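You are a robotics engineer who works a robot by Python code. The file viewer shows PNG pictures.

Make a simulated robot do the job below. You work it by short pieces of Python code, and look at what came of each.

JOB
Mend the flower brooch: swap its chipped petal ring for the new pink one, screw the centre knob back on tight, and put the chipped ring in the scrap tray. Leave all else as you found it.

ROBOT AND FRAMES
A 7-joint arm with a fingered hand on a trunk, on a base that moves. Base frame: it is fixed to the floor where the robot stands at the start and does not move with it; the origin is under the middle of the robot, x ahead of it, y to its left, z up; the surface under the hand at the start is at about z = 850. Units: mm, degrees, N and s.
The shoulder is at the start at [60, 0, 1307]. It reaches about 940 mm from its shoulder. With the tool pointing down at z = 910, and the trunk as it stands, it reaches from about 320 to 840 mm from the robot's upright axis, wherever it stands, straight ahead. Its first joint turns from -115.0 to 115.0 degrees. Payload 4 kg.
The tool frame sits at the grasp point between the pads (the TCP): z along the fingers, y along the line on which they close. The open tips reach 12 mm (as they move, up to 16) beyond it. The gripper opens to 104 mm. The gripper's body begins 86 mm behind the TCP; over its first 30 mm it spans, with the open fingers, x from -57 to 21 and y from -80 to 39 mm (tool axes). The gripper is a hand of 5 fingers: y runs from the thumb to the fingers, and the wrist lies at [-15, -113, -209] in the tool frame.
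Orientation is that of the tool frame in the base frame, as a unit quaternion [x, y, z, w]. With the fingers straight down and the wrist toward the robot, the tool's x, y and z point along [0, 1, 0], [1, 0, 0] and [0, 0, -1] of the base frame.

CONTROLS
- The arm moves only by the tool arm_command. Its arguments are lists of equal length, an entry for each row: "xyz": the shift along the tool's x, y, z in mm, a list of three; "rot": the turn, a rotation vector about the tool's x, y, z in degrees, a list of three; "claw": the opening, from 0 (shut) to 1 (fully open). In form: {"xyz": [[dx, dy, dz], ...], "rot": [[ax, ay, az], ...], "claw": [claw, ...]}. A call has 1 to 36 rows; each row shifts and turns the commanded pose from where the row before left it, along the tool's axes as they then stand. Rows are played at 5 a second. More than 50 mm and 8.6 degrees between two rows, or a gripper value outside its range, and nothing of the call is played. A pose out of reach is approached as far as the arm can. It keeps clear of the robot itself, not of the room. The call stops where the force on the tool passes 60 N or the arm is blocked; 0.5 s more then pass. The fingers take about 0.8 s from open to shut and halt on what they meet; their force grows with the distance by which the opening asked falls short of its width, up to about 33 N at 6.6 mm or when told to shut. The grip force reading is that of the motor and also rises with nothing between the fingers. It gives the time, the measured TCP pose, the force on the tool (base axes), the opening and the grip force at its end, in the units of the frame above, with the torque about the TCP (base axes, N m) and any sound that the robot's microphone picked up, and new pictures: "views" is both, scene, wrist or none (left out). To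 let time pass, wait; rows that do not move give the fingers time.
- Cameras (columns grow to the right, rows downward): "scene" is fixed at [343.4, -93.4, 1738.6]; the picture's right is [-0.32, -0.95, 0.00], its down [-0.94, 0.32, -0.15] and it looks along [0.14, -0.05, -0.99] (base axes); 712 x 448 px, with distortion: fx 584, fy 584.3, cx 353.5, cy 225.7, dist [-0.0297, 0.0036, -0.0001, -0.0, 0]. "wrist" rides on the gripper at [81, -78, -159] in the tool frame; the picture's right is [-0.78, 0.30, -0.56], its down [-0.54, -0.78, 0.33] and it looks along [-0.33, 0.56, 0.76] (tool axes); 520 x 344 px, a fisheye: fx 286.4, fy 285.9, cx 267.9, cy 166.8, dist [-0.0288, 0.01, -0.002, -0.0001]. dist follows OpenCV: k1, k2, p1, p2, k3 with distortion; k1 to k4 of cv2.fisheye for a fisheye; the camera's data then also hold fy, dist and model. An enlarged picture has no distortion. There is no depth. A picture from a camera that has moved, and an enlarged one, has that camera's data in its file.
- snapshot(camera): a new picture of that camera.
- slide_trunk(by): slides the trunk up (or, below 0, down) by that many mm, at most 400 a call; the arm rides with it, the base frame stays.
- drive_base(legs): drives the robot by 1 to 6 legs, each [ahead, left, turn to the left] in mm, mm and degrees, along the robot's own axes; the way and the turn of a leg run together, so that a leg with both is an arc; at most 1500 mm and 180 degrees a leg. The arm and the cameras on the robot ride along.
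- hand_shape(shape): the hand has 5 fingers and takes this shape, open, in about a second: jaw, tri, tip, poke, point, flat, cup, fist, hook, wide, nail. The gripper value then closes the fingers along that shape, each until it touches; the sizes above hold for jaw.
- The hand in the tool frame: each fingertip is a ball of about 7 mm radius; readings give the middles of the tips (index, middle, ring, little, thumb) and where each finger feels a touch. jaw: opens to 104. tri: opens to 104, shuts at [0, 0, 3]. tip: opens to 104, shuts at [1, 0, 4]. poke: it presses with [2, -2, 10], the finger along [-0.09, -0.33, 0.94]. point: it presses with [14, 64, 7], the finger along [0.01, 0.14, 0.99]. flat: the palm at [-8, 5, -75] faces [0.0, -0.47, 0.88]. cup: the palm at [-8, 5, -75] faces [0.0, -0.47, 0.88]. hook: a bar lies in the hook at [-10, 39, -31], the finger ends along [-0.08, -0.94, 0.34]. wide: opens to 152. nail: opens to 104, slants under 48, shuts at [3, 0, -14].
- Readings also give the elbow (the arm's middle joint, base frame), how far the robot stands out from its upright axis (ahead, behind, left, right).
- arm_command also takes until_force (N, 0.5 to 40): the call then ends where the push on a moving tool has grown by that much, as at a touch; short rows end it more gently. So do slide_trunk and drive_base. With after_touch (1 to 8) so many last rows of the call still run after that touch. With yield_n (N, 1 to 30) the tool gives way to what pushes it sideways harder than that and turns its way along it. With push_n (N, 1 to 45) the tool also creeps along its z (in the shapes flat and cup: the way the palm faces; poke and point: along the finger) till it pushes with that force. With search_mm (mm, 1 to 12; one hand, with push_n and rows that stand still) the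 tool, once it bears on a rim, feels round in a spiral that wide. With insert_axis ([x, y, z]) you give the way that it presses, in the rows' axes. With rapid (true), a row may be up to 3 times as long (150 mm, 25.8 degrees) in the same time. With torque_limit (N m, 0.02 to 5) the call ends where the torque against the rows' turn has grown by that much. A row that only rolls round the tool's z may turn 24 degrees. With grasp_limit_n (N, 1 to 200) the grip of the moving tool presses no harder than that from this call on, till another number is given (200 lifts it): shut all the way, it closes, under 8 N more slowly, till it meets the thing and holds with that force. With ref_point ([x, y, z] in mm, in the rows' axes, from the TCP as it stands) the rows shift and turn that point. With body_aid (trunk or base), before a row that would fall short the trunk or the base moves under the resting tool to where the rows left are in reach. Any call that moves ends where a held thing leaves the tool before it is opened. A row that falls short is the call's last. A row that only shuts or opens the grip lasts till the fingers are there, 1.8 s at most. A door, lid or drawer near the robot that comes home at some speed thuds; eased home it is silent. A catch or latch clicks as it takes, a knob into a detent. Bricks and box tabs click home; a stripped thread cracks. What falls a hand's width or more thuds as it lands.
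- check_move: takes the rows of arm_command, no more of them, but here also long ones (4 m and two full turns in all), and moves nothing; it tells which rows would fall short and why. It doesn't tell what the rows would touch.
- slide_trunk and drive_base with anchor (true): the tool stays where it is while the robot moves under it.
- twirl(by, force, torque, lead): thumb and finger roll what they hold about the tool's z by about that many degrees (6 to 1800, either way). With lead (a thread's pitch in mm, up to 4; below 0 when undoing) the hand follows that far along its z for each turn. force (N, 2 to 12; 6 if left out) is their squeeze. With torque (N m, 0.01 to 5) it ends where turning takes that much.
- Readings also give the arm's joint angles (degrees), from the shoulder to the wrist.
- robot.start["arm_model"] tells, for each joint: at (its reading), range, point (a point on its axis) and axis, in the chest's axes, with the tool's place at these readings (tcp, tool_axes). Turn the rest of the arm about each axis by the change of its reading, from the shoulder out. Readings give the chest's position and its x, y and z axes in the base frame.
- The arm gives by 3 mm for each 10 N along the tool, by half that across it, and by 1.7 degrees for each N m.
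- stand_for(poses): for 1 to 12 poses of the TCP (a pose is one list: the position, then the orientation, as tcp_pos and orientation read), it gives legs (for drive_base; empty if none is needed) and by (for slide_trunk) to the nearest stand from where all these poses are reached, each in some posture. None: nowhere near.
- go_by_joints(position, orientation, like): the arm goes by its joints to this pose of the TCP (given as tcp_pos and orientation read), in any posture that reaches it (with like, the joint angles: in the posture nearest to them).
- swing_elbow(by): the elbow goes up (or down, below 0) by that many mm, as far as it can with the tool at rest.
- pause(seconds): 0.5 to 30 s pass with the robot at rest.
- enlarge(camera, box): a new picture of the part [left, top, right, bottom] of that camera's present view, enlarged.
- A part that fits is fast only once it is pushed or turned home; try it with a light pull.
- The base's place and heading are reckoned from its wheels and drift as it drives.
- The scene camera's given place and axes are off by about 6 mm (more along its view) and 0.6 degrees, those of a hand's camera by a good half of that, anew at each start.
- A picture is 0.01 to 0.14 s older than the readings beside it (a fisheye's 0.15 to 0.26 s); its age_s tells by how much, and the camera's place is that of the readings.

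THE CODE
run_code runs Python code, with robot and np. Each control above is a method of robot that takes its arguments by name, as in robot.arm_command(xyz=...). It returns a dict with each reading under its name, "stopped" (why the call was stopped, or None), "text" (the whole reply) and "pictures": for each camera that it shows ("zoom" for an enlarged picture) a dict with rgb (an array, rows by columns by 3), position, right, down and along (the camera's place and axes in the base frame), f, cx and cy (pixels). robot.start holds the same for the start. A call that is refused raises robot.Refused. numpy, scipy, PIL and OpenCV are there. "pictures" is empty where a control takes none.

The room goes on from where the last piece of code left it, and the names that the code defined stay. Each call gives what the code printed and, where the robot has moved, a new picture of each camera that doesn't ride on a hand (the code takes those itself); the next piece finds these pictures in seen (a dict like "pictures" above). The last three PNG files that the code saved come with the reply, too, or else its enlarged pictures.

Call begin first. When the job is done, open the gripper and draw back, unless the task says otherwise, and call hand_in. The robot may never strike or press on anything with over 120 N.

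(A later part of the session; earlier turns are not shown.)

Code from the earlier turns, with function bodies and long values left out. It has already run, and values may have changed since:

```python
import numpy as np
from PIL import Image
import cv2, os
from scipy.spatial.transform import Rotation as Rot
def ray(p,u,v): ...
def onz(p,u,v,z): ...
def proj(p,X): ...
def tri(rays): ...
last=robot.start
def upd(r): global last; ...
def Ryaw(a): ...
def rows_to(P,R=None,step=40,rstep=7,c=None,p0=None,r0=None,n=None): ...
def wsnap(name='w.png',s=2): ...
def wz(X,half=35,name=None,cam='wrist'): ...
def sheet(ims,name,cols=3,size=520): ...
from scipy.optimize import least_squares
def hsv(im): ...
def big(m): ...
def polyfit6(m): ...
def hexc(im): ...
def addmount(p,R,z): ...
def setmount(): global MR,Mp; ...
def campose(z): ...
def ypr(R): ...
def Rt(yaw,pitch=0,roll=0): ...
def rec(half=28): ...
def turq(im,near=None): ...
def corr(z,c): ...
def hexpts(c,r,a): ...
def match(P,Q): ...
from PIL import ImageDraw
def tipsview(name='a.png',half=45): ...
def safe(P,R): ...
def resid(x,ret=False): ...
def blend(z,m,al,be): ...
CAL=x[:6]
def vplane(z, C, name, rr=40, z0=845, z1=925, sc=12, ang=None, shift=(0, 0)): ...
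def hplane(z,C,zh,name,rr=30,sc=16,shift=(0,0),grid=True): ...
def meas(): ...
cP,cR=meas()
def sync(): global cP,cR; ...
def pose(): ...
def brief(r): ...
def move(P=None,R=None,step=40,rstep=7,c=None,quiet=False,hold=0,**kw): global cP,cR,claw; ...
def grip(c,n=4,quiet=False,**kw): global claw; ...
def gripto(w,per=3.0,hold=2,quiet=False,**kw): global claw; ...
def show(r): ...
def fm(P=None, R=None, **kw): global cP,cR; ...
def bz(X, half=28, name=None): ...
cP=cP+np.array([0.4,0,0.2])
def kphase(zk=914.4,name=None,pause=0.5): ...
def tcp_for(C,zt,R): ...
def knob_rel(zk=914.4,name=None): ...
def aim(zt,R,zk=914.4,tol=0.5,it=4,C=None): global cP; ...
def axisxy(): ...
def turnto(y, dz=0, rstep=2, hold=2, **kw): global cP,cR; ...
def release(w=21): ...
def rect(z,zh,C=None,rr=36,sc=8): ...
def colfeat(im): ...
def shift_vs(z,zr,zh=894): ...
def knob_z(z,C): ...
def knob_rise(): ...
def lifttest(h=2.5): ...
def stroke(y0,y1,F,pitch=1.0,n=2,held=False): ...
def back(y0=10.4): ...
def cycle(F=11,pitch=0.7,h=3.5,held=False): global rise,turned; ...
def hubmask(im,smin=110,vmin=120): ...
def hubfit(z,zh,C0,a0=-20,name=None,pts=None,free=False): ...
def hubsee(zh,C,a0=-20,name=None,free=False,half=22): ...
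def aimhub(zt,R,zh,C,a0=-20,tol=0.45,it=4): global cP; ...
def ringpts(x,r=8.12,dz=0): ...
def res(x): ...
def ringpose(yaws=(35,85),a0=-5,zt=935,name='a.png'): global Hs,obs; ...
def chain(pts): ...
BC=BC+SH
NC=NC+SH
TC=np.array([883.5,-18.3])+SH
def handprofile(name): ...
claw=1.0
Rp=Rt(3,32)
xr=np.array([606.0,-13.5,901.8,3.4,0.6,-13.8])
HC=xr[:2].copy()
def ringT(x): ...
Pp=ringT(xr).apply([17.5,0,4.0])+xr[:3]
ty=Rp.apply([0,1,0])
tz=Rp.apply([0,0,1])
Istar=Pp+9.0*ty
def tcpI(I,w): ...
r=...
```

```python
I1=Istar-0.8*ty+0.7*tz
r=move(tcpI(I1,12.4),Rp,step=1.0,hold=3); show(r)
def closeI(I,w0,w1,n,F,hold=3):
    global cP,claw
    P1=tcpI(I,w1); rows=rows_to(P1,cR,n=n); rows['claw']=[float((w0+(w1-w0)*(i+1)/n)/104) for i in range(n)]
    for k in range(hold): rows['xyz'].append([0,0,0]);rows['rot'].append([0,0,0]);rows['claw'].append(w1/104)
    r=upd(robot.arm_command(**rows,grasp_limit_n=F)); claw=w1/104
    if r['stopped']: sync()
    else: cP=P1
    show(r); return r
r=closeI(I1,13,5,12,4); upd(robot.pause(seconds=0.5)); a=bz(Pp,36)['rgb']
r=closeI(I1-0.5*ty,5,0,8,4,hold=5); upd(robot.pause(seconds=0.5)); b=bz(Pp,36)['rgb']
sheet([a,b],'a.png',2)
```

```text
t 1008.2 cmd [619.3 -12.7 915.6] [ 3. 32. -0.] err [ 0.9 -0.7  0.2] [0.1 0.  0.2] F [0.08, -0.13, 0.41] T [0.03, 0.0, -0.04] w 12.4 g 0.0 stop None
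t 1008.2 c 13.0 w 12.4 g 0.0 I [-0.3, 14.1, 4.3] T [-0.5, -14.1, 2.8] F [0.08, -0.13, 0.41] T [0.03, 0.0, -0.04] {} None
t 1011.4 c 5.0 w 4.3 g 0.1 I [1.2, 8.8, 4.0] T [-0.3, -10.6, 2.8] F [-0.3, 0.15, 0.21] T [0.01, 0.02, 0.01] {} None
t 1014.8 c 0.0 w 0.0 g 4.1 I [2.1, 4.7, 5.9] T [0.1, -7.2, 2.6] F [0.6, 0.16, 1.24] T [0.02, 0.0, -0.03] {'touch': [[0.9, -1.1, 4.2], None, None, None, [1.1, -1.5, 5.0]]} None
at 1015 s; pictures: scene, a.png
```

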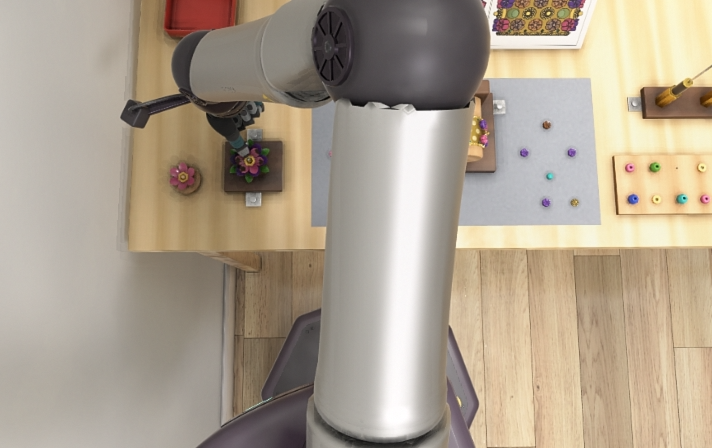

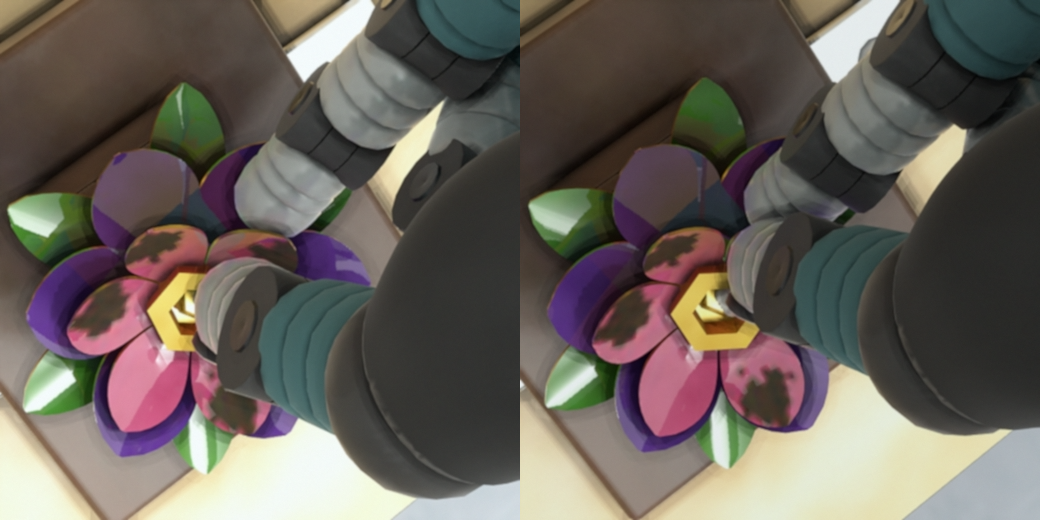

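```python
r=grip(0.0,n=3,grasp_limit_n=5)
ims=[]
for d in ([0,0,3],[0,0,3],[0,0,4],[0,0,8]):
    r=move(cP+d,step=1,hold=2,quiet=True); show(r); upd(robot.pause(seconds=0.5))
    ims.append(bz(cP+cR.apply([0,-3,14]),40)['rgb'])
    if r['stopped']: break
sheet(ims,'a.png',2)
```

```text
t 1016.0 c 0.0 w 0.0 g 5.0 I [2.4, 4.7, 3.7] T [0.8, -5.1, 3.3] F [0.28, -0.21, 0.53] [('touch', [[1.0, 0.0, 4.0], None, None, None, [1.3, -1.1, 3.8]])] None
t 1017.1 c 0.0 w 0.0 g 5.0 I [2.4, 4.7, 3.7] T [0.8, -5.1, 3.3] F [0.22, -0.33, 0.11] T [0.0, -0.02, 0.02] {'touch': [[1.1, -0.2, 4.5], None, None, None, [0.6, -1.4, 4.0]]} None
t 1018.7 c 0.0 w 0.0 g 4.3 I [2.4, 4.7, 3.7] T [0.8, -5.1, 3.3] F [-0.15, -0.53, -0.14] T [0.02, 0.02, -0.02] {'touch': [[0.1, -0.2, 4.0], None, None, None, [1.5, -1.0, 3.6]]} None
t 1020.5 c 0.0 w 0.0 g 5.5 I [2.4, 4.7, 3.7] T [0.8, -5.1, 3.3] F [-0.3, -0.15, 0.08] T [0.01, 0.02, 0.0] {'touch': [[0.7, 1.1, 4.0], None, None, None, [0.5, -1.4, 3.9]]} None
t 1023.1 c 0.0 w 0.0 g 5.7 I [2.4, 4.7, 3.7] T [0.8, -5.1, 3.3] F [-0.37, -0.15, -0.25] T [0.01, 0.0, -0.02] {'touch': [[0.4, 1.5, 4.1], None, None, None, [0.7, -1.0, 4.0]]} None
at 1024 s; pictures: scene, a.png
```

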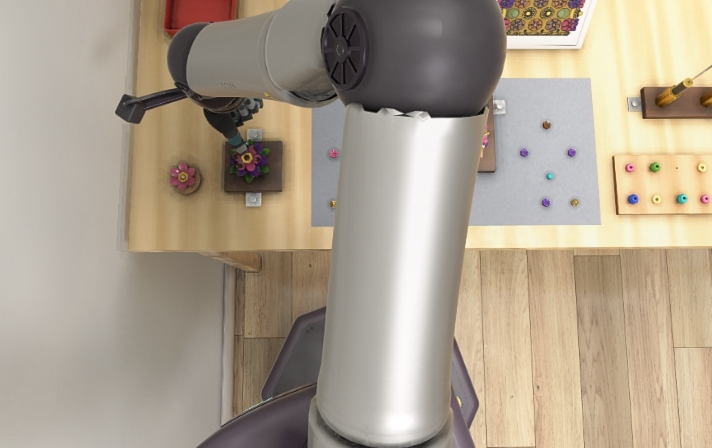

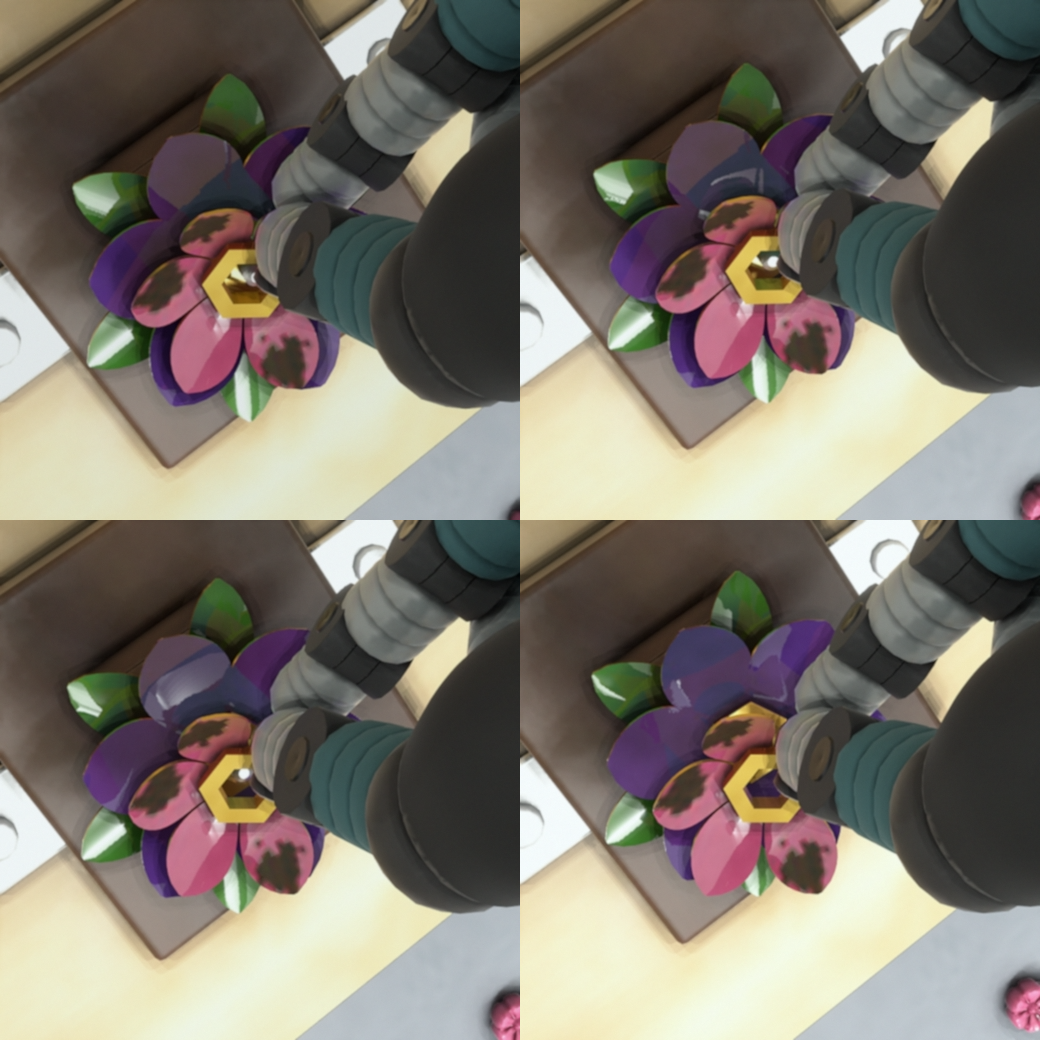

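```python
r=fm(cP+[0,0,20],step=5); show(r)
zh=bz(cP+cR.apply([0,-3,14]),26,'a.png')
for R in (Rt(60,25),Rt(70,30),Rt(45,15),Rt(40,5),Rt(35,20,15)):
    P=np.r_[TC,885]-R.apply([0,-6,17])*[1,1,0]
    print(ypr(R).round(),safe(P,R),robot.check_move(**chain([([720,-30,950],R),([P[0],P[1],925],R),([P[0],P[1],875],R)]))['text'].split('\n')[0])
```

```text
t 1024.9 cmd [624.1 -12.4 950.5] [ 3. 32. -0.] err [-0.3 -1.3 -1.2] [ 0.2 -0.   0.2] F [-0.23, -0.26, -0.25] T [0.01, 0.0, 0.01] w 0.0 g 5.0 stop None
t 1024.9 c 0.0 w 0.0 g 5.0 I [2.4, 4.7, 3.7] T [0.8, -5.1, 3.3] F [-0.23, -0.26, -0.25] T [0.01, 0.0, 0.01] {'touch': [[1.1, 0.0, 5.1], None, None, None, [0.5, -0.9, 4.1]]} None
[60. 25.  0.] {'cam': (77, 1062), 'wr': (107, 1122), 'tcp': (90, 885)} would fall short: row 6, 7, 8, 9, 10, 11, 12, 13, 14 (row 6: joint 7 at its end (1 is at the shoulder); short by 5.0 mm and 3.0 degrees; no clear posture reaches the last pose from here; it does with the base 100.0 mm ahead and 0.0 to the left; it does with the tool turned by [9.0, -27.0, 9.0] degrees about the base axes; with body_aid the robot looks for a place from which the rows are in reach)
[70. 30.  0.] {'cam': (74, 1062), 'wr': (83, 1122), 'tcp': (89, 885)} would fall short: row 6, 7, 8, 9, 10, 11, 12, 13, 14, 15 (row 6: joint 7 at its end (1 is at the shoulder); short by 7.0 mm and 5.0 degrees; no clear posture reaches the last pose from here; it does with the base 100.0 mm ahead and 0.0 to the left; it does with the tool turned by [14.0, -24.0, 11.0] degrees about the base axes; with body_aid the robot looks for a place from which the rows are in reach)
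[45. 15.  0.] {'cam': (87, 1059), 'wr': (149, 1116), 'tcp': (93, 885)} would fall short: row 6, 7, 8, 9, 10, 11, 12 (row 6: joint 7 at its end (1 is at the shoulder); short by 5.0 mm and 2.0 degrees; another posture of the arm reaches the last pose; with body_aid the robot looks for a place from which the rows are in reach)
[40.  5. -0.] {'cam': (108, 1050), 'wr': (184, 1103), 'tcp': (96, 885)} would fall short: row 7, 8, 9, 10, 11, 12 (row 7: joint 7 at its end (1 is at the shoulder); short by 6.0 mm and 4.0 degrees; another posture of the arm reaches the last pose; with body_aid the robot looks for a place from which the rows are in reach)
[35. 20. 15.] {'cam': (85, 1076), 'wr': (168, 1110), 'tcp': (96, 885)} would fall short: row 5, 6, 7, 8, 9, 10, 11, 12 (row 5: joint 7 at its end (1 is at the shoulder); short by 13.0 mm and 4.0 degrees; no clear posture reaches the last pose from here; it does with the base 100.0 mm ahead and 0.0 to the left; it does with the tool turned by [14.0, -25.0, -7.0] degrees about the base axes; with body_aid the robot looks for a place from which the rows are in reach)
at 1025 s; pictures: scene, a.png
```

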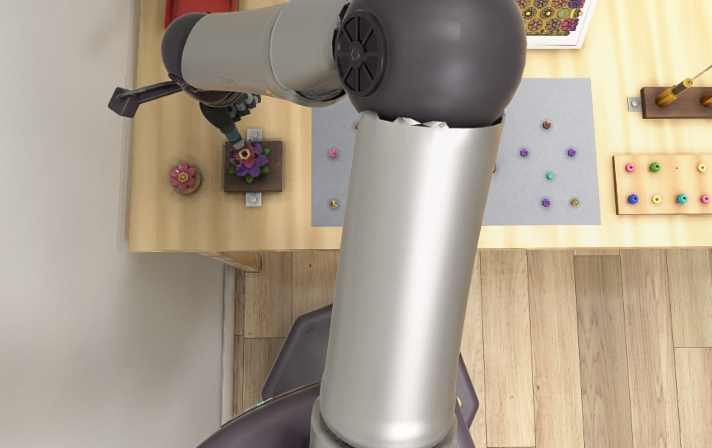

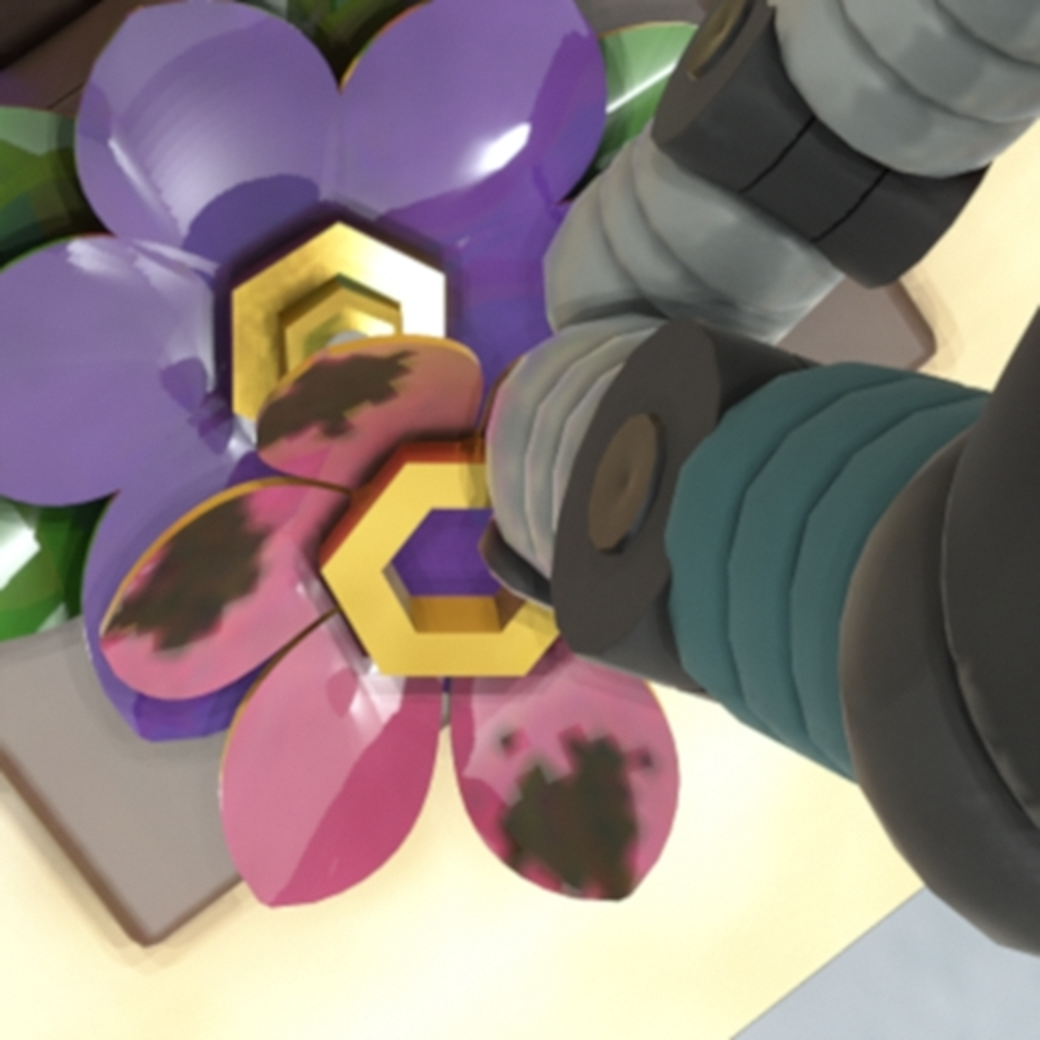

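```python
def inhand(z,outer,inner,x0,name=None):
    # outer/inner: {corner index: pixel in the 1040 picture}; ring frame: corner 0 = pinched petal
    q=corr(z,CAL)
    def mdl(x,r,k,dz=0): 
        return cP+cR.apply(x[:3]+(Rot.from_rotvec(np.radians(x[3:6]))*RH0).apply([r*np.cos(np.radians(60*k)),r*np.sin(np.radians(60*k)),dz]))
    def f(x):
        o=[proj(q,mdl(x,8.12,k))-(np.array(p)-0.5)/2 for k,p in outer.items()]+[proj(q,mdl(x,x[6],k))-(np.array(p)-0.5)/2 for k,p in inner.items()]
        return np.r_[np.ravel(o),(x[6]-4.62)*3]
    s=least_squares(f,x0); return s.x,np.sqrt(np.mean(s.fun**2))
RH0=Rt(0,55).inv()*Rot.identity()     # ring level when the hand is pitched 55
xh,rms=inhand(zh,{1:(404,462),2:(321,570),3:(388,676),4:(525,676)},{1:(428,510),2:(384,570),3:(420,632),4:(498,632)},np.array([0,-6,19,0,0,0,4.6]))
print(xh.round(2),rms)
Rring=Rot.from_rotvec(np.radians(xh[3:6]))*RH0
print('pinch point in ring frame',Rring.inv().apply(np.array([1.2,-0.3,3.6])-xh[:3]).round(1),'ring normal world',(cR*Rring).apply([0,0,1]).round(3))
for R in (Rt(30,0),Rt(45,0),Rt(25,5),Rt(30,-8)):
    P=np.r_[TC,885]-R.apply(xh[:3])*[1,1,0]
    print(ypr(R).round(),safe(P,R),robot.check_move(**chain([([650,-20,970],Rt(-5,0)),([720,-30,950],Rt(0,-5)),([P[0],P[1],925],R),([P[0],P[1],875],R)]))['text'].split('\n')[0])
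```

```text
[-0.27 -8.56 22.67  8.52 -2.94 -0.25  4.64] 0.492652053135313
pinch point in ring frame [19.6  0.4  7.2] ring normal world [-0.252  0.015  0.968]
[30.  0.  0.] {'cam': (100, 1044), 'wr': (190, 1094), 'tcp': (96, 885)} every row is in reach
[45.  0.  0.] {'cam': (128, 1044), 'wr': (202, 1094), 'tcp': (95, 885)} every row is in reach
[25.  5. -0.] {'cam': (80, 1050), 'wr': (171, 1103), 'tcp': (95, 885)} every row is in reach
[30. -8. -0.] {'cam': (118, 1032), 'wr': (213, 1076), 'tcp': (98, 885)} every row is in reach
at 1025 s; pictures: scene
```

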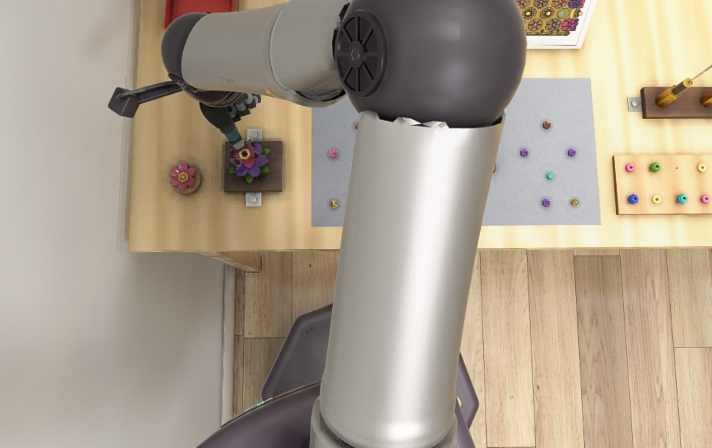

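```python
def must(r):
    if r['stopped']: raise Exception(r['stopped'])
    return r
Rq=Rt(42,0); Pq=np.r_[TC,0]-Rq.apply([0,-9,0])+[-3,-5,0]
must(fm([655,-20,965],Rt(-5,0),step=12,rstep=4)); must(fm([720,-30,945],Rt(0,-5),step=15,rstep=4))
r=must(fm([Pq[0],Pq[1],925],Rq,step=15,rstep=4)); show(r); print(r['joint angles'],r['elbow']); upd(robot.pause(seconds=0.5))
z=bz([TC[0],TC[1],875],75,'a.png')
q=corr(z,CAL); print(proj(q,[TC[0],TC[1],852])*2)
```

```text
t 1027.3 cmd [655. -20. 965.] [-5.  0.  0.] err [ 0.6  0.2 -0.3] [-0.2 -0.2 -0.3] F [0.7, -0.27, 0.31] T [0.0, -0.02, 0.01] w 0.0 g 5.3 stop None
t 1029.0 cmd [720. -30. 945.] [ 0. -5.  0.] err [ 1.  -1.1 -0.8] [-0.3  0.1 -0.1] F [0.14, 0.19, -0.25] T [0.03, 0.0, 0.01] w 0.0 g 4.7 stop None
t 1031.9 cmd [885.  -13.6 925. ] [42.  0.  0.] err [-0.7 -0.  -1. ] [-0.  -0.  -0.4] F [0.38, 0.05, 0.33] T [-0.01, 0.01, 0.01] w 0.0 g 4.9 stop None
t 1031.9 c 0.0 w 0.0 g 4.9 I [2.4, 4.7, 3.7] T [0.8, -5.1, 3.3] F [0.38, 0.05, 0.33] T [-0.01, 0.01, 0.01] {'touch': [[0.6, 0.6, 4.0], None, None, None, [1.3, 0.2, 4.6]]} None
[11.0, 76.9, 14.4, 50.4, 27.9, 32.1, -73.7] [523.2, -115.2, 1337.2]
[528.47341947 471.03070344]
at 1032 s; pictures: scene, a.png
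```

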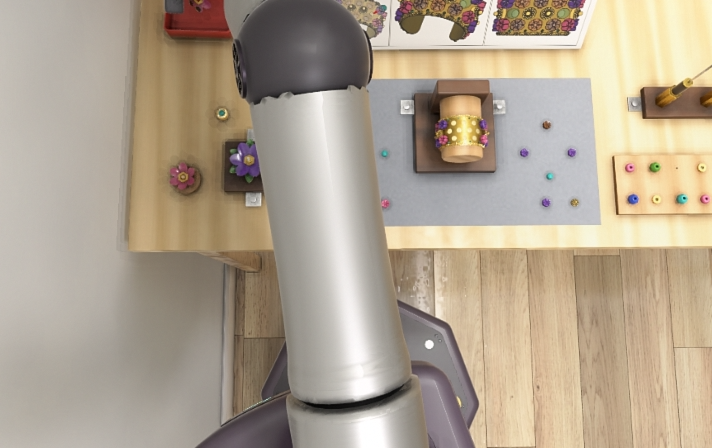

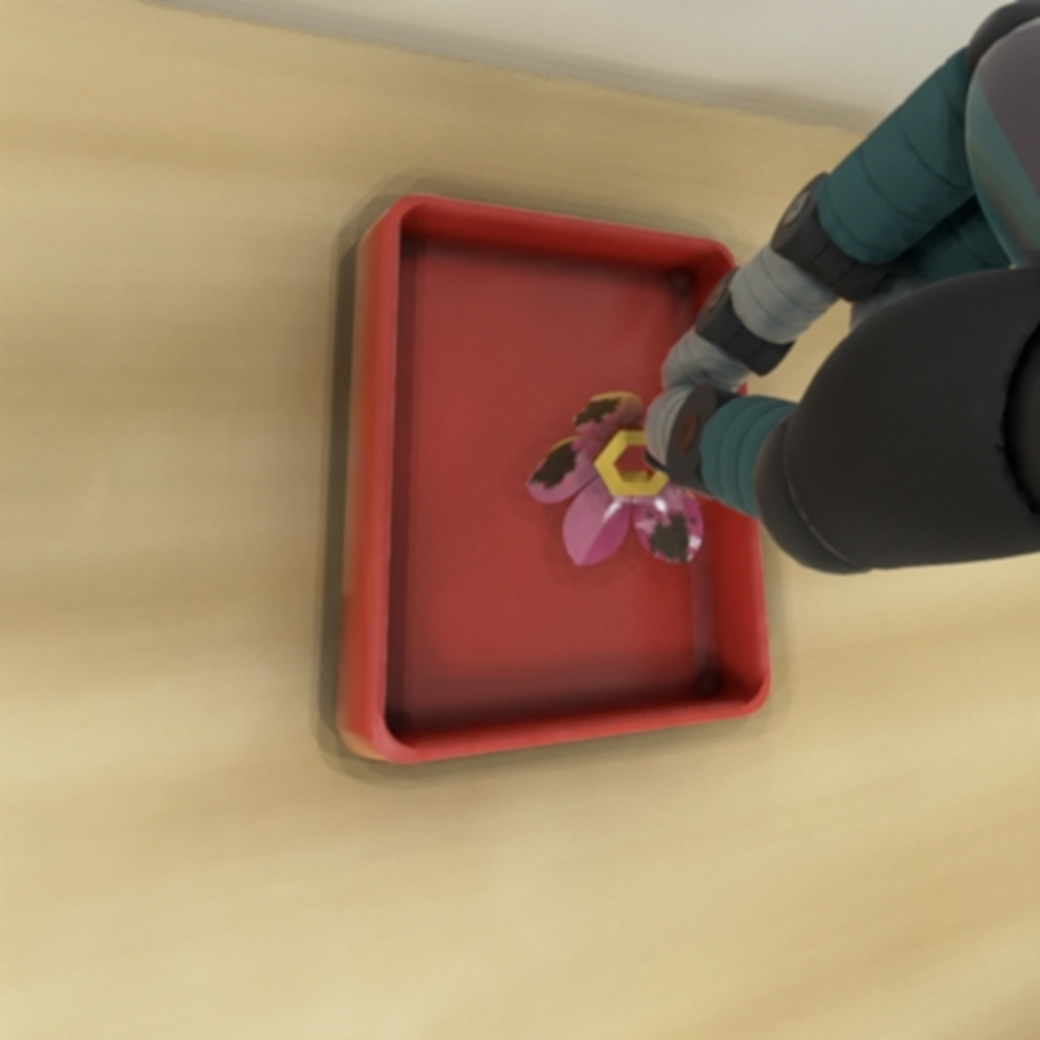

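```python
must(move([Pq[0],Pq[1],892],step=5,hold=2))
for zt in np.arange(888,875,-1.5):
    r=move([Pq[0],Pq[1],zt],hold=4)
    if r['stopped'] or r['mean force'][2]>0.55: break
upd(robot.pause(seconds=0.5)); a=bz([TC[0],TC[1],865],55)['rgb']
r=gripto(14,per=1.5,hold=3); upd(robot.pause(seconds=0.7)); b=bz([TC[0],TC[1],865],55)['rgb']
must(fm(cP+[0,0,40],step=6)); upd(robot.pause(seconds=0.5)); c=bz([TC[0],TC[1],865],55)['rgb']
sheet([a,b,c],'a.png',3)
```

```text
t 1034.5 cmd [885.  -13.6 892. ] [42.  -0.  -0.1] err [ 0.7 -0.  -1.5] [-0.  -0.1 -0.3] F [0.06, 0.16, -0.18] T [-0.01, 0.0, 0.0] w 0.0 g 4.9 stop None
t 1035.5 cmd [885.  -13.6 888. ] [42.  -0.  -0.1] err [ 0.5 -0.6  0.2] [-0.  -0.1 -0.3] F [0.24, 0.26, -0.09] T [0.0, -0.04, -0.02] w 0.0 g 5.2 stop None
t 1036.6 cmd [885.  -13.6 886.5] [42.  -0.  -0.1] err [ 0.  -0.6 -0.2] [-0.  -0.  -0.3] F [0.63, 0.06, 0.43] T [0.02, 0.03, -0.02] w 0.0 g 4.7 stop None
t 1037.7 cmd [885.  -13.6 885. ] [42.  -0.  -0.1] err [-0.1 -0.1 -0.6] [-0.  -0.1 -0.3] F [0.27, -0.13, 0.41] T [0.01, 0.04, 0.01] w 0.0 g 4.5 stop None
t 1038.8 cmd [885.  -13.6 883.5] [42.  -0.  -0.1] err [ 0.7 -1.  -0.7] [ 0.  -0.  -0.3] F [-0.05, 0.16, 0.35] T [0.0, 0.04, -0.04] w 0.0 g 4.9 stop None
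t 1039.9 cmd [885.  -13.6 882. ] [42.  -0.  -0.1] err [-0.7  0.7 -0.7] [-0.  -0.1 -0.3] F [0.4, 0.16, 0.97] T [-0.03, 0.03, -0.05] w 0.0 g 4.8 stop None
t 1046.0 c 14.0 w 12.1 g 0.0 I [0.8, 13.5, 4.1] T [0.2, -15.3, 2.9] F [0.04, 0.04, 0.16] T [0.01, -0.04, 0.0] {} None
t 1048.6 cmd [885.  -13.6 922. ] [42.  -0.  -0.1] err [ 0.1  0.1 -0.1] [-0.1 -0.1 -0.3] F [0.22, 0.0, 0.02] T [0.0, 0.0, 0.02] w 12.1 g 0.0 stop None
at 1049 s; pictures: scene, a.png
```

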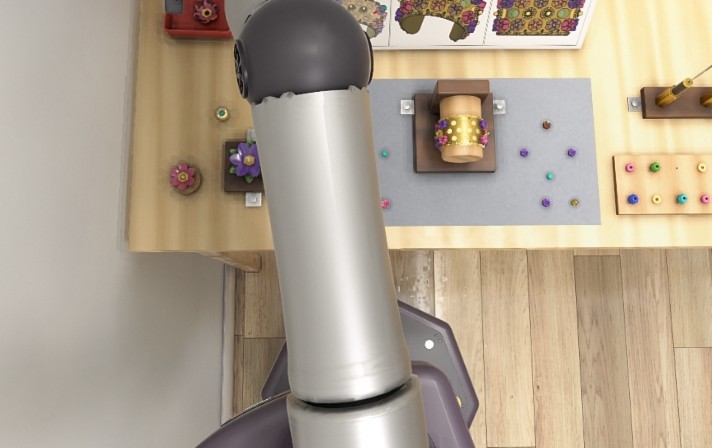

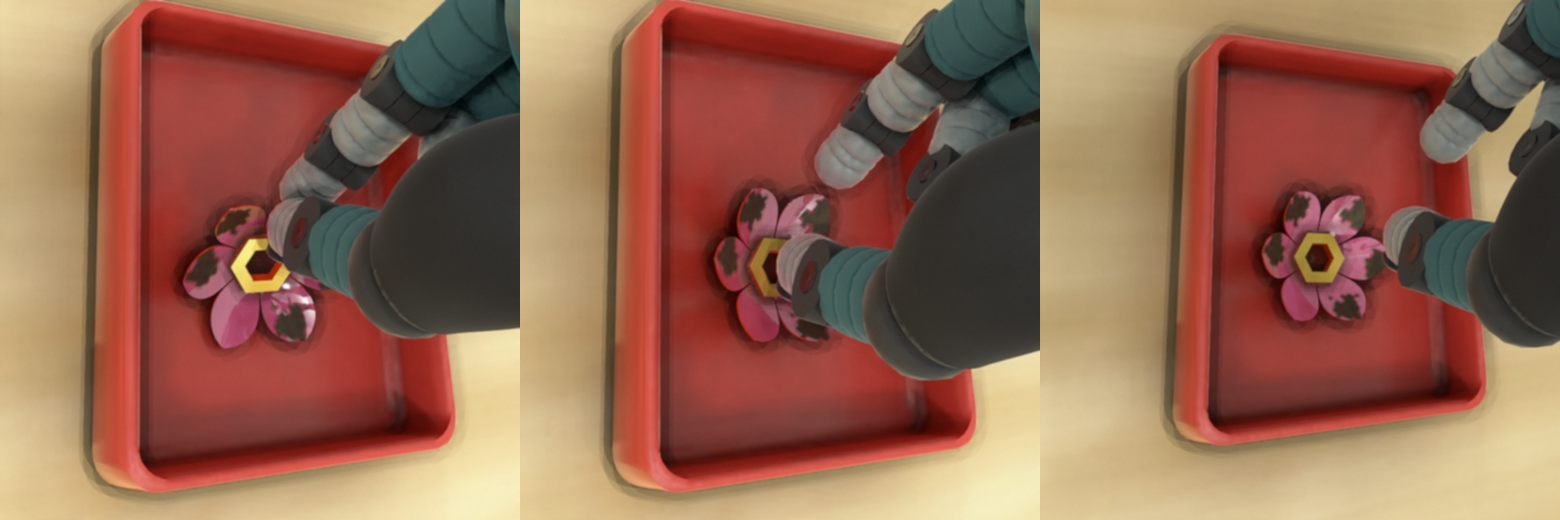

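```python
must(fm([740,-25,965],Rt(20),step=30))
post=[]
for y in (-15,25,65,100):
    r=must(fm([BC[0],BC[1],930],Rt(y),quiet=True)); print(r['joint angles'],r['elbow']); upd(robot.pause(seconds=0.5))
    post.append(bz([BC[0],BC[1],897],14))
sheet([o['rgb'] for o in post],'a.png',2)
must(fm([560,-20,1000],Rt(30,-25))); r=must(fm([535,-15,950],Rt(30,-58))); print(r['joint angles'],r['elbow']); upd(robot.pause(seconds=0.6))
zs=bz([BC[0],BC[1],898],14); vplane(zs,BC,'b.png',20,885,912,26)
```

```text
t 1050.8 cmd [740. -25. 965.] [20.  0.  0.] err [-0.7 -0.3 -0.1] [ 0.2 -0.   0.2] F [-0.59, -0.66, 0.6] T [0.0, -0.04, 0.02] w 12.1 g 0.1 stop None
[27.7, 60.9, 39.9, 123.4, 43.4, -50.9, -46.5] [458.1, -190.8, 1429.0]
[38.8, 59.8, 37.6, 120.9, 12.3, -21.3, -62.7] [424.8, -237.5, 1439.4]
[46.9, 65.8, 44.0, 108.6, -10.5, 13.8, -80.1] [404.8, -283.0, 1404.3]
[43.9, 71.8, 48.4, 94.6, -18.2, 43.6, -100.8] [428.5, -281.5, 1369.2]
t 1063.9 cmd [ 560.  -20. 1000.] [ 30. -25.  -0.] err [0.2 0.9 0.5] [-0.  -0.1 -0. ] F [0.16, -0.13, 0.21] T [-0.02, -0.05, 0.01] w 12.1 g 0.1 stop None
t 1066.7 cmd [535. -15. 950.] [ 30. -58.   0.] err [-0.2  1.1  0.1] [-0.1 -0.2  0.2] F [-0.2, -0.34, 0.02] T [-0.05, -0.03, -0.01] w 12.1 g 0.1 stop None
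[84.3, 100.4, 27.9, 122.7, -99.1, -55.1, -32.9] [221.1, -391.9, 1187.5]
elev 14.0 azim 4.4
at 1067 s; pictures: scene, a.png, b.png
```

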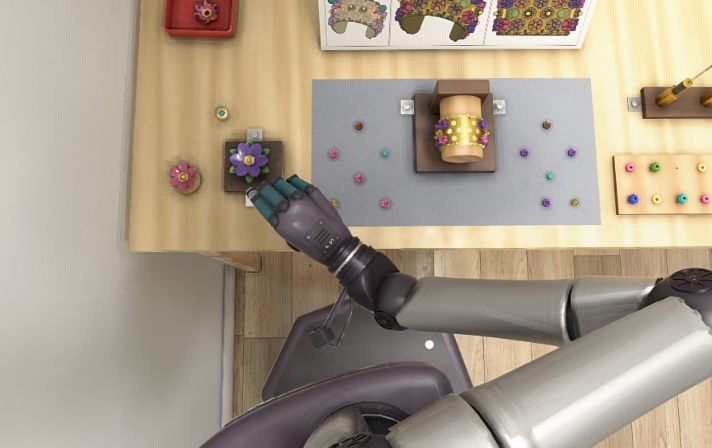

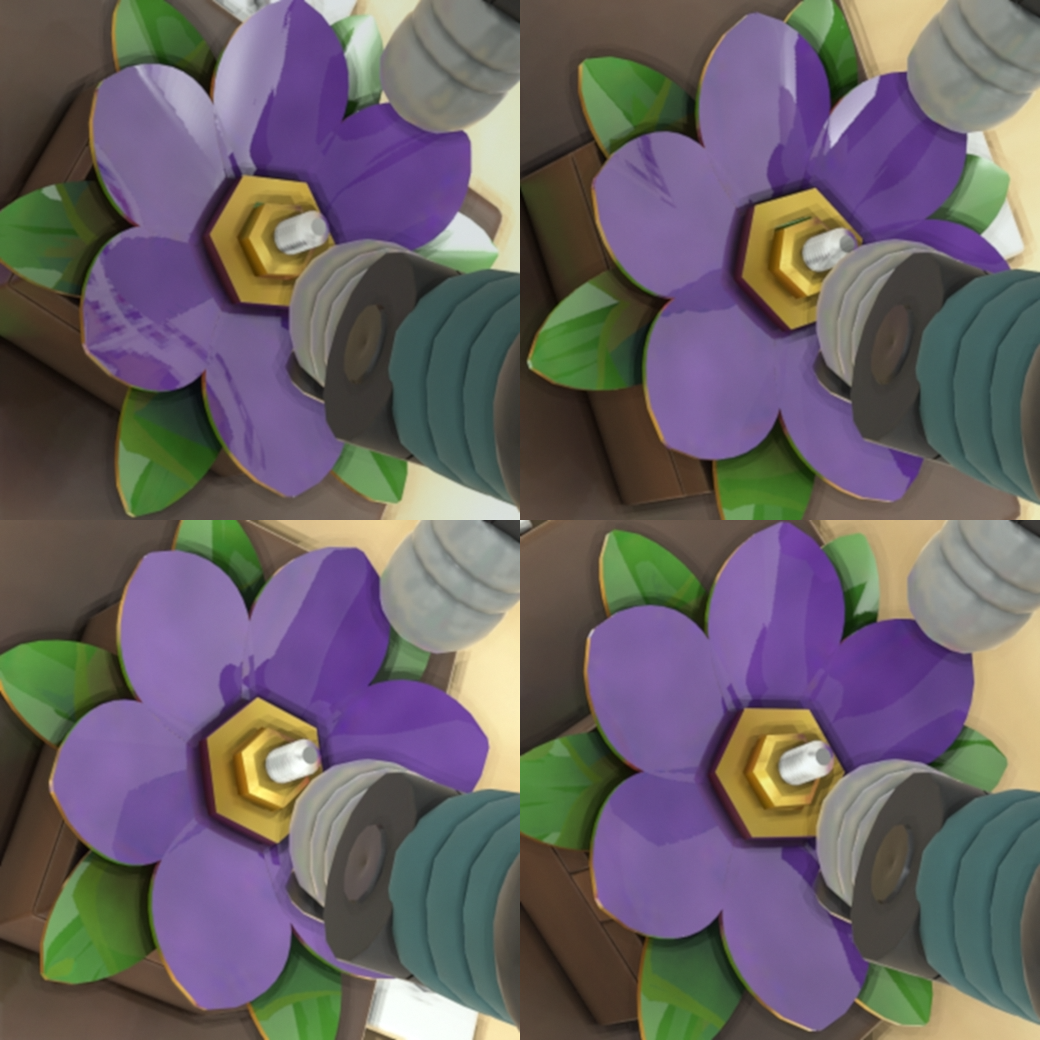

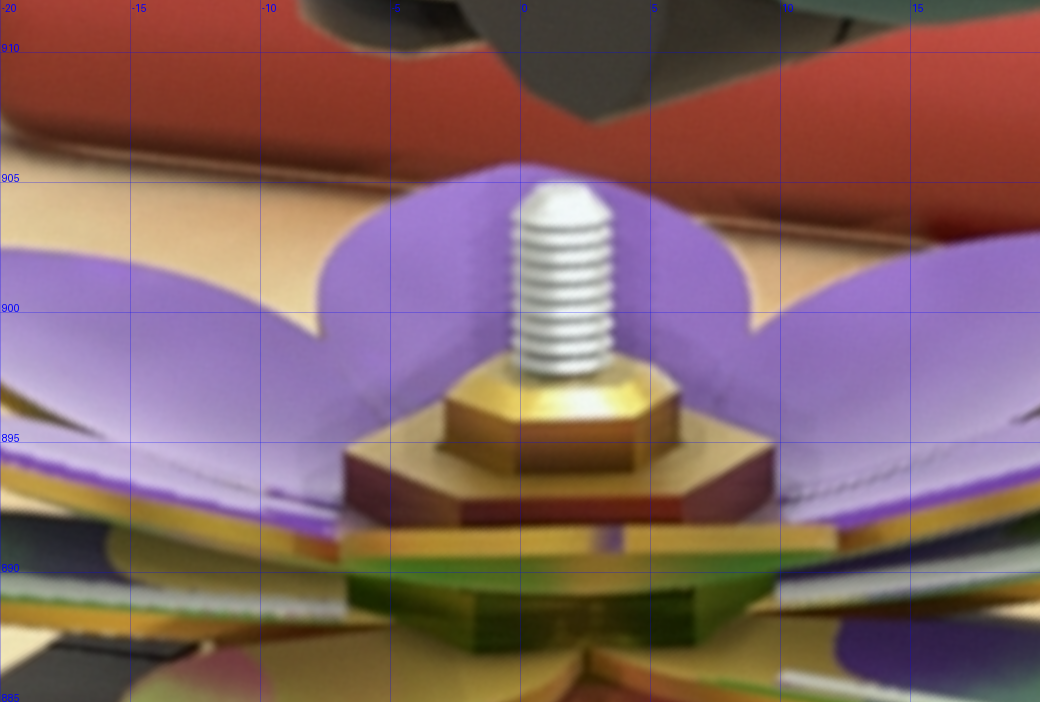

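```python
must(fm([560,-20,1000],Rt(30,-25),quiet=True)); must(fm([BC[0],BC[1],960],Rt(45),quiet=True)); gripto(45,per=4,quiet=True)
post=[];ims=[]
for y in (40,80,0):
    r=must(fm([BC[0],BC[1],926],Rt(y),quiet=True)); upd(robot.pause(seconds=0.5))
    z=bz([BC[0],BC[1],897],14); post.append(z)
    try: print(y,hubfit(z,894.6,BC))
    except Exception as e: print(e)
    ims.append(np.array(hplane(z,BC,895.5,None,10,26,grid=False)))
sheet(ims,'a.png',3)
nrv=[]
for y in (60,90,75):
    r=must(fm([NC[0]-10,NC[1]-15,945] if y!=75 else [NC[0]-5,NC[1]-8,915],Rt(y),quiet=True)); upd(robot.pause(seconds=0.5))
    z=bz([NC[0],NC[1],874],24); nrv.append(z)
    try: print(y,hubfit(z,873.5,NC,name='b.png'))
    except Exception as e: print(e)
print(r['joint angles'],r['elbow'])
```

```text
40 (array([607.16428398, -14.04827602, 894.60021844, -23.8793635 ,  -0.91770438,   0.15076412]), np.float64(1.9967143933717566), np.float64(8.23111817109578))
80 (array([606.68677487, -13.9803769 , 894.60026536, -23.65759257,   2.92345489,   5.61007762]), np.float64(4.1394057962500135), np.float64(8.14526827710957))
0 (array([607.30517615, -13.19672454, 894.60023258, -21.929163  ,   0.53241607,  -0.17643278]), np.float64(1.3227455122116782), np.float64(8.224299361495355))
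60 (array([622.65358652,  91.7785156 , 873.50007202, -19.50851688,   0.14860835,  -1.04072649]), np.float64(0.4723577874606145), np.float64(8.220475505538882))
90 (array([622.99390504,  91.452713  , 873.50008628, -19.80572557,   0.20420957,  -1.24003626]), np.float64(0.5786243906065909), np.float64(8.232940246797591))
75 (array([622.87965967,  91.51883448, 873.50012398, -19.05535485,  -0.22562454,  -0.55538601]), np.float64(0.6229817972786204), np.float64(8.207746972772918))
[35.1, 71.8, 48.1, 103.0, -30.2, 15.8, -61.0] [458.2, -241.7, 1367.8]
at 1089 s; pictures: scene, a.png, b.png
```

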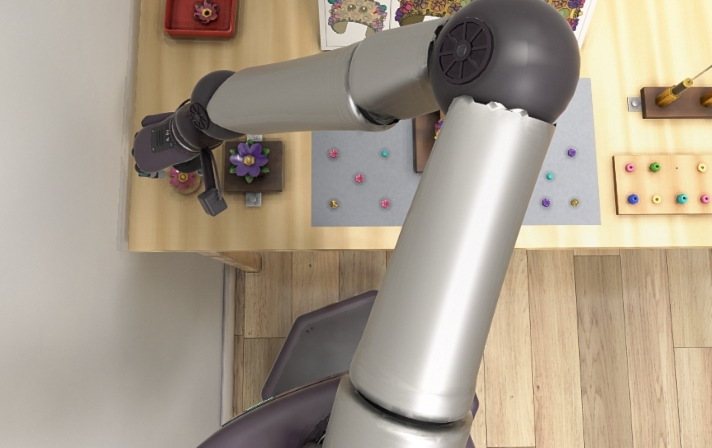

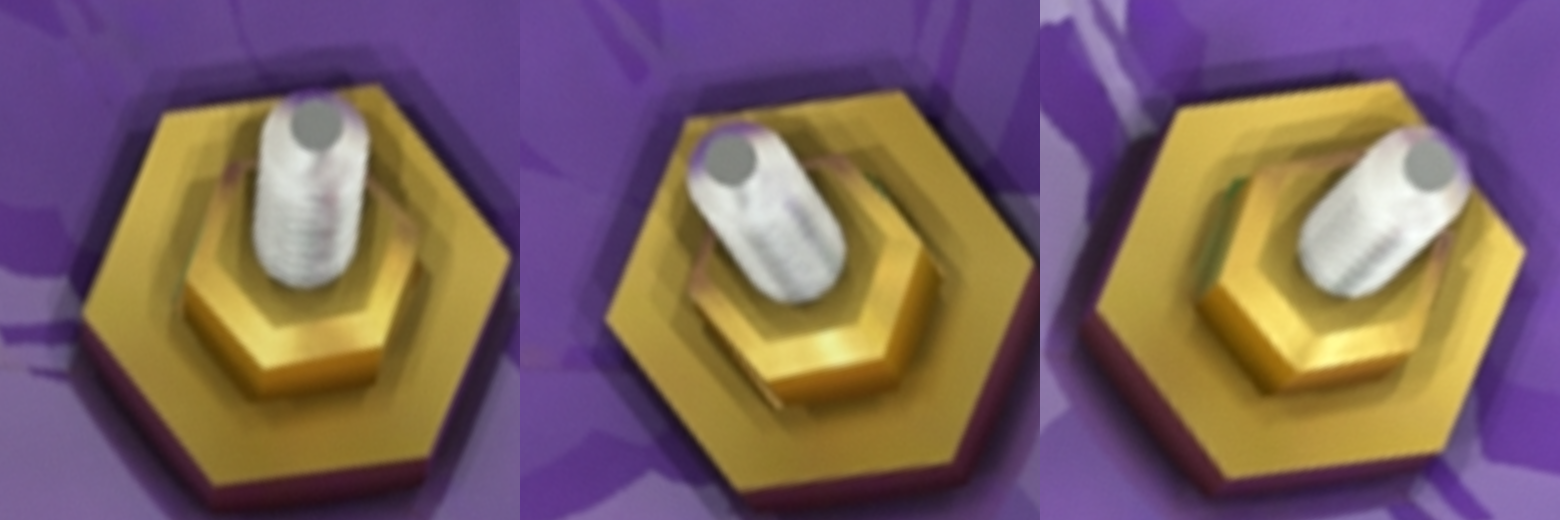

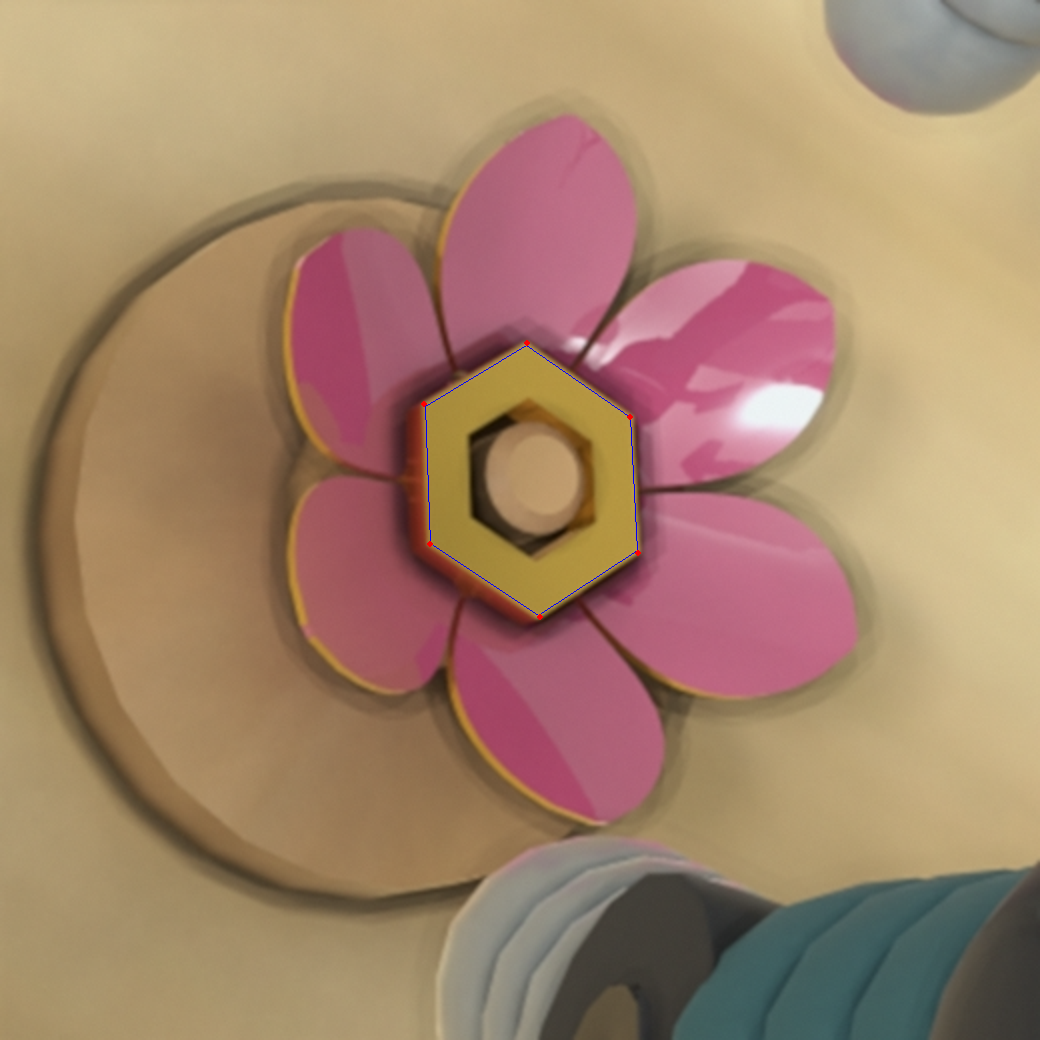

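```python
def unrect(px,C,zh,rr,sc): return np.array([C[0]-(px[1]/sc-rr),C[1]-(px[0]/sc-rr),zh])
rs=[]
for z,px in zip(post,[(316,125),(730-520,160),(1430-1040,165)]):
    o=corr(z,CAL)['position']; d=unrect(px,BC,895.5,10,26)-o; rs.append((o,d/np.linalg.norm(d)))
print(tri(rs))
NC=np.array([622.85,91.6])
must(fm([600,40,980],Rt(60))); must(fm([520,-130,1090],Rt(20))); print(last['joint angles'],last['elbow'])
Rn=Rt(-139.5,47)
r=upd(robot.go_by_joints(position=[520,-130,1090],orientation=[float(v) for v in Rn.as_quat()],like=[45,55,40,120,60,-30,60])); print(r['text']); sync()
print(robot.check_move(**chain([([560,30,980],Rn),([608,79,881],Rn),([608,79,950],Rn),([592,-26,950],Rn),([592,-26,910],Rn),([592,-26,910],Rt(-139.5,33))]))['text'])
```

```text
(array([607.32415284, -13.75272666, 904.050163  ]), [0.33101284318849844, 0.2838891842297177, 0.224800222382242])
t 1089.9 cmd [600.  40. 980.] [60.  0.  0.] err [ 1.1 -0.9 -0.1] [ 0.1 -0.1 -0.2] F [-0.49, -0.4, 0.07] T [0.01, 0.02, 0.01] w 41.6 g 0.0 stop None
t 1091.7 cmd [ 520. -130. 1090.] [20.  0.  0.] err [-0.4 -0.2 -0.8] [-0.  -0.2  0.2] F [-0.41, -0.37, 0.68] T [0.03, 0.02, 0.01] w 41.6 g 0.0 stop None
[92.0, 32.3, 70.0, 134.8, -11.2, 8.0, -41.2] [183.7, -233.4, 1552.8]
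t: 1095.3
tcp_pos: [520.3, -131.5, 1090.6]
orientation: [0.833, -0.384, 0.168, -0.361]
contact_force: [0.0, -0.3, -0.8]
wrist_torque: [0.01, 0.03, 0.02]
width: 41.6
grip_force: 0.1
shape: tip
fingertips: [[-0.3, 28.9, 3.0], [-9.5, -4.5, -47.9], [-25.1, -7.6, -55.5], [-35.5, -7.3, -61.8], [0.3, -30.3, 2.7]]
joint angles: [50.8, 15.1, 28.8, 130.1, 3.2, 32.1, 113.8]
elbow: [243.3, -116.9, 1593.5]
trunk travel left (down, up): [-837.0, 153.0]
robot x, y, heading: [127.3, -50.6, 0.2]
stands out: [423.0, 276.0, 276.0, 276.0]
chest position: [128.0, -48.7, 1256.6]
chest axes: [[1.0, 0.0022, -0.0007], [-0.0022, 1.0, -0.0002], [0.0007, 0.0002, 1.0]]
every row is in reach
fingertips at the last pose, as now bent (base frame): [[575.0, -39.0, 890.0], [569.0, -33.0, 952.0], [558.0, -21.0, 960.0], [548.0, -15.0, 966.0], [612.0, -7.0, 923.0]]
at 1095 s; pictures: scene
```

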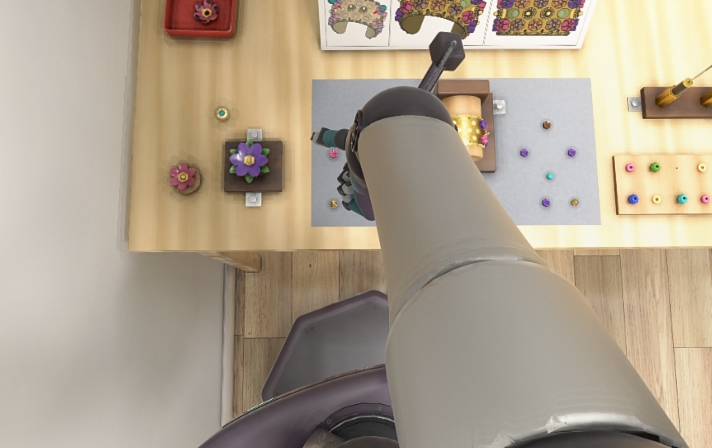

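```python
BC=np.array([607.3,-13.75])
def wall(p): return 363.5-(0.312*p[0]+0.95*p[1])
def fme(P,R=None,**kw):
    r=must(fm(P,R,**kw)); d=wall(r['elbow']); print('    joints',r['joint angles'],'elbow',r['elbow'],'wall',round(d))
    if d<150: raise Exception('elbow near wall')
    return r
gripto(16,per=3,quiet=True)
fme([545,-60,1030],Rn); fme([570,10,980],Rn); fme([590,60,940],Rn)
x,t,rms,z=hubsee(873.5,NC,name='b.png',half=26); w=wsnap()
```

```text
t 1099.6 cmd [ 545.  -60. 1030.] [-139.5   47.     0. ] err [ 1.4  3.3 -0.6] [ 0.2 -0.   0.2] F [0.53, 0.7, -0.4] T [0.03, -0.05, 0.02] w 15.5 g 0.2 stop None
    joints [29.8, 26.8, 22.8, 130.5, -8.2, 18.1, 137.3] elbow [325.8, -127.3, 1568.1] wall 383
t 1100.6 cmd [570.  10. 980.] [-139.5   47.     0. ] err [1.  0.7 1.2] [ 0.2 -0.1  0.2] F [0.97, 0.74, -0.53] T [-0.03, -0.02, 0.01] w 15.5 g 0.1 stop None
    joints [7.3, 36.8, 12.4, 125.9, -8.2, 10.0, 149.6] elbow [395.4, -74.5, 1537.5] wall 311
t 1101.9 cmd [590.  60. 940.] [-139.5   47.     0. ] err [-0.1  1.1  0.5] [-0.4  0.  -0.6] F [0.25, -0.08, -0.48] T [0.0, -0.01, 0.02] w 15.5 g 0.1 stop None
    joints [-3.9, 45.6, 8.7, 119.4, -5.0, 6.8, 154.0] elbow [435.2, -33.3, 1500.3] wall 259
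  hub [625.03  90.84 873.5  -19.35   1.    -0.45] rms 0.58 rad 8.24 in tool [-0.33 17.02 79.46]
at 1102 s; pictures: scene, b.png, w.png
```

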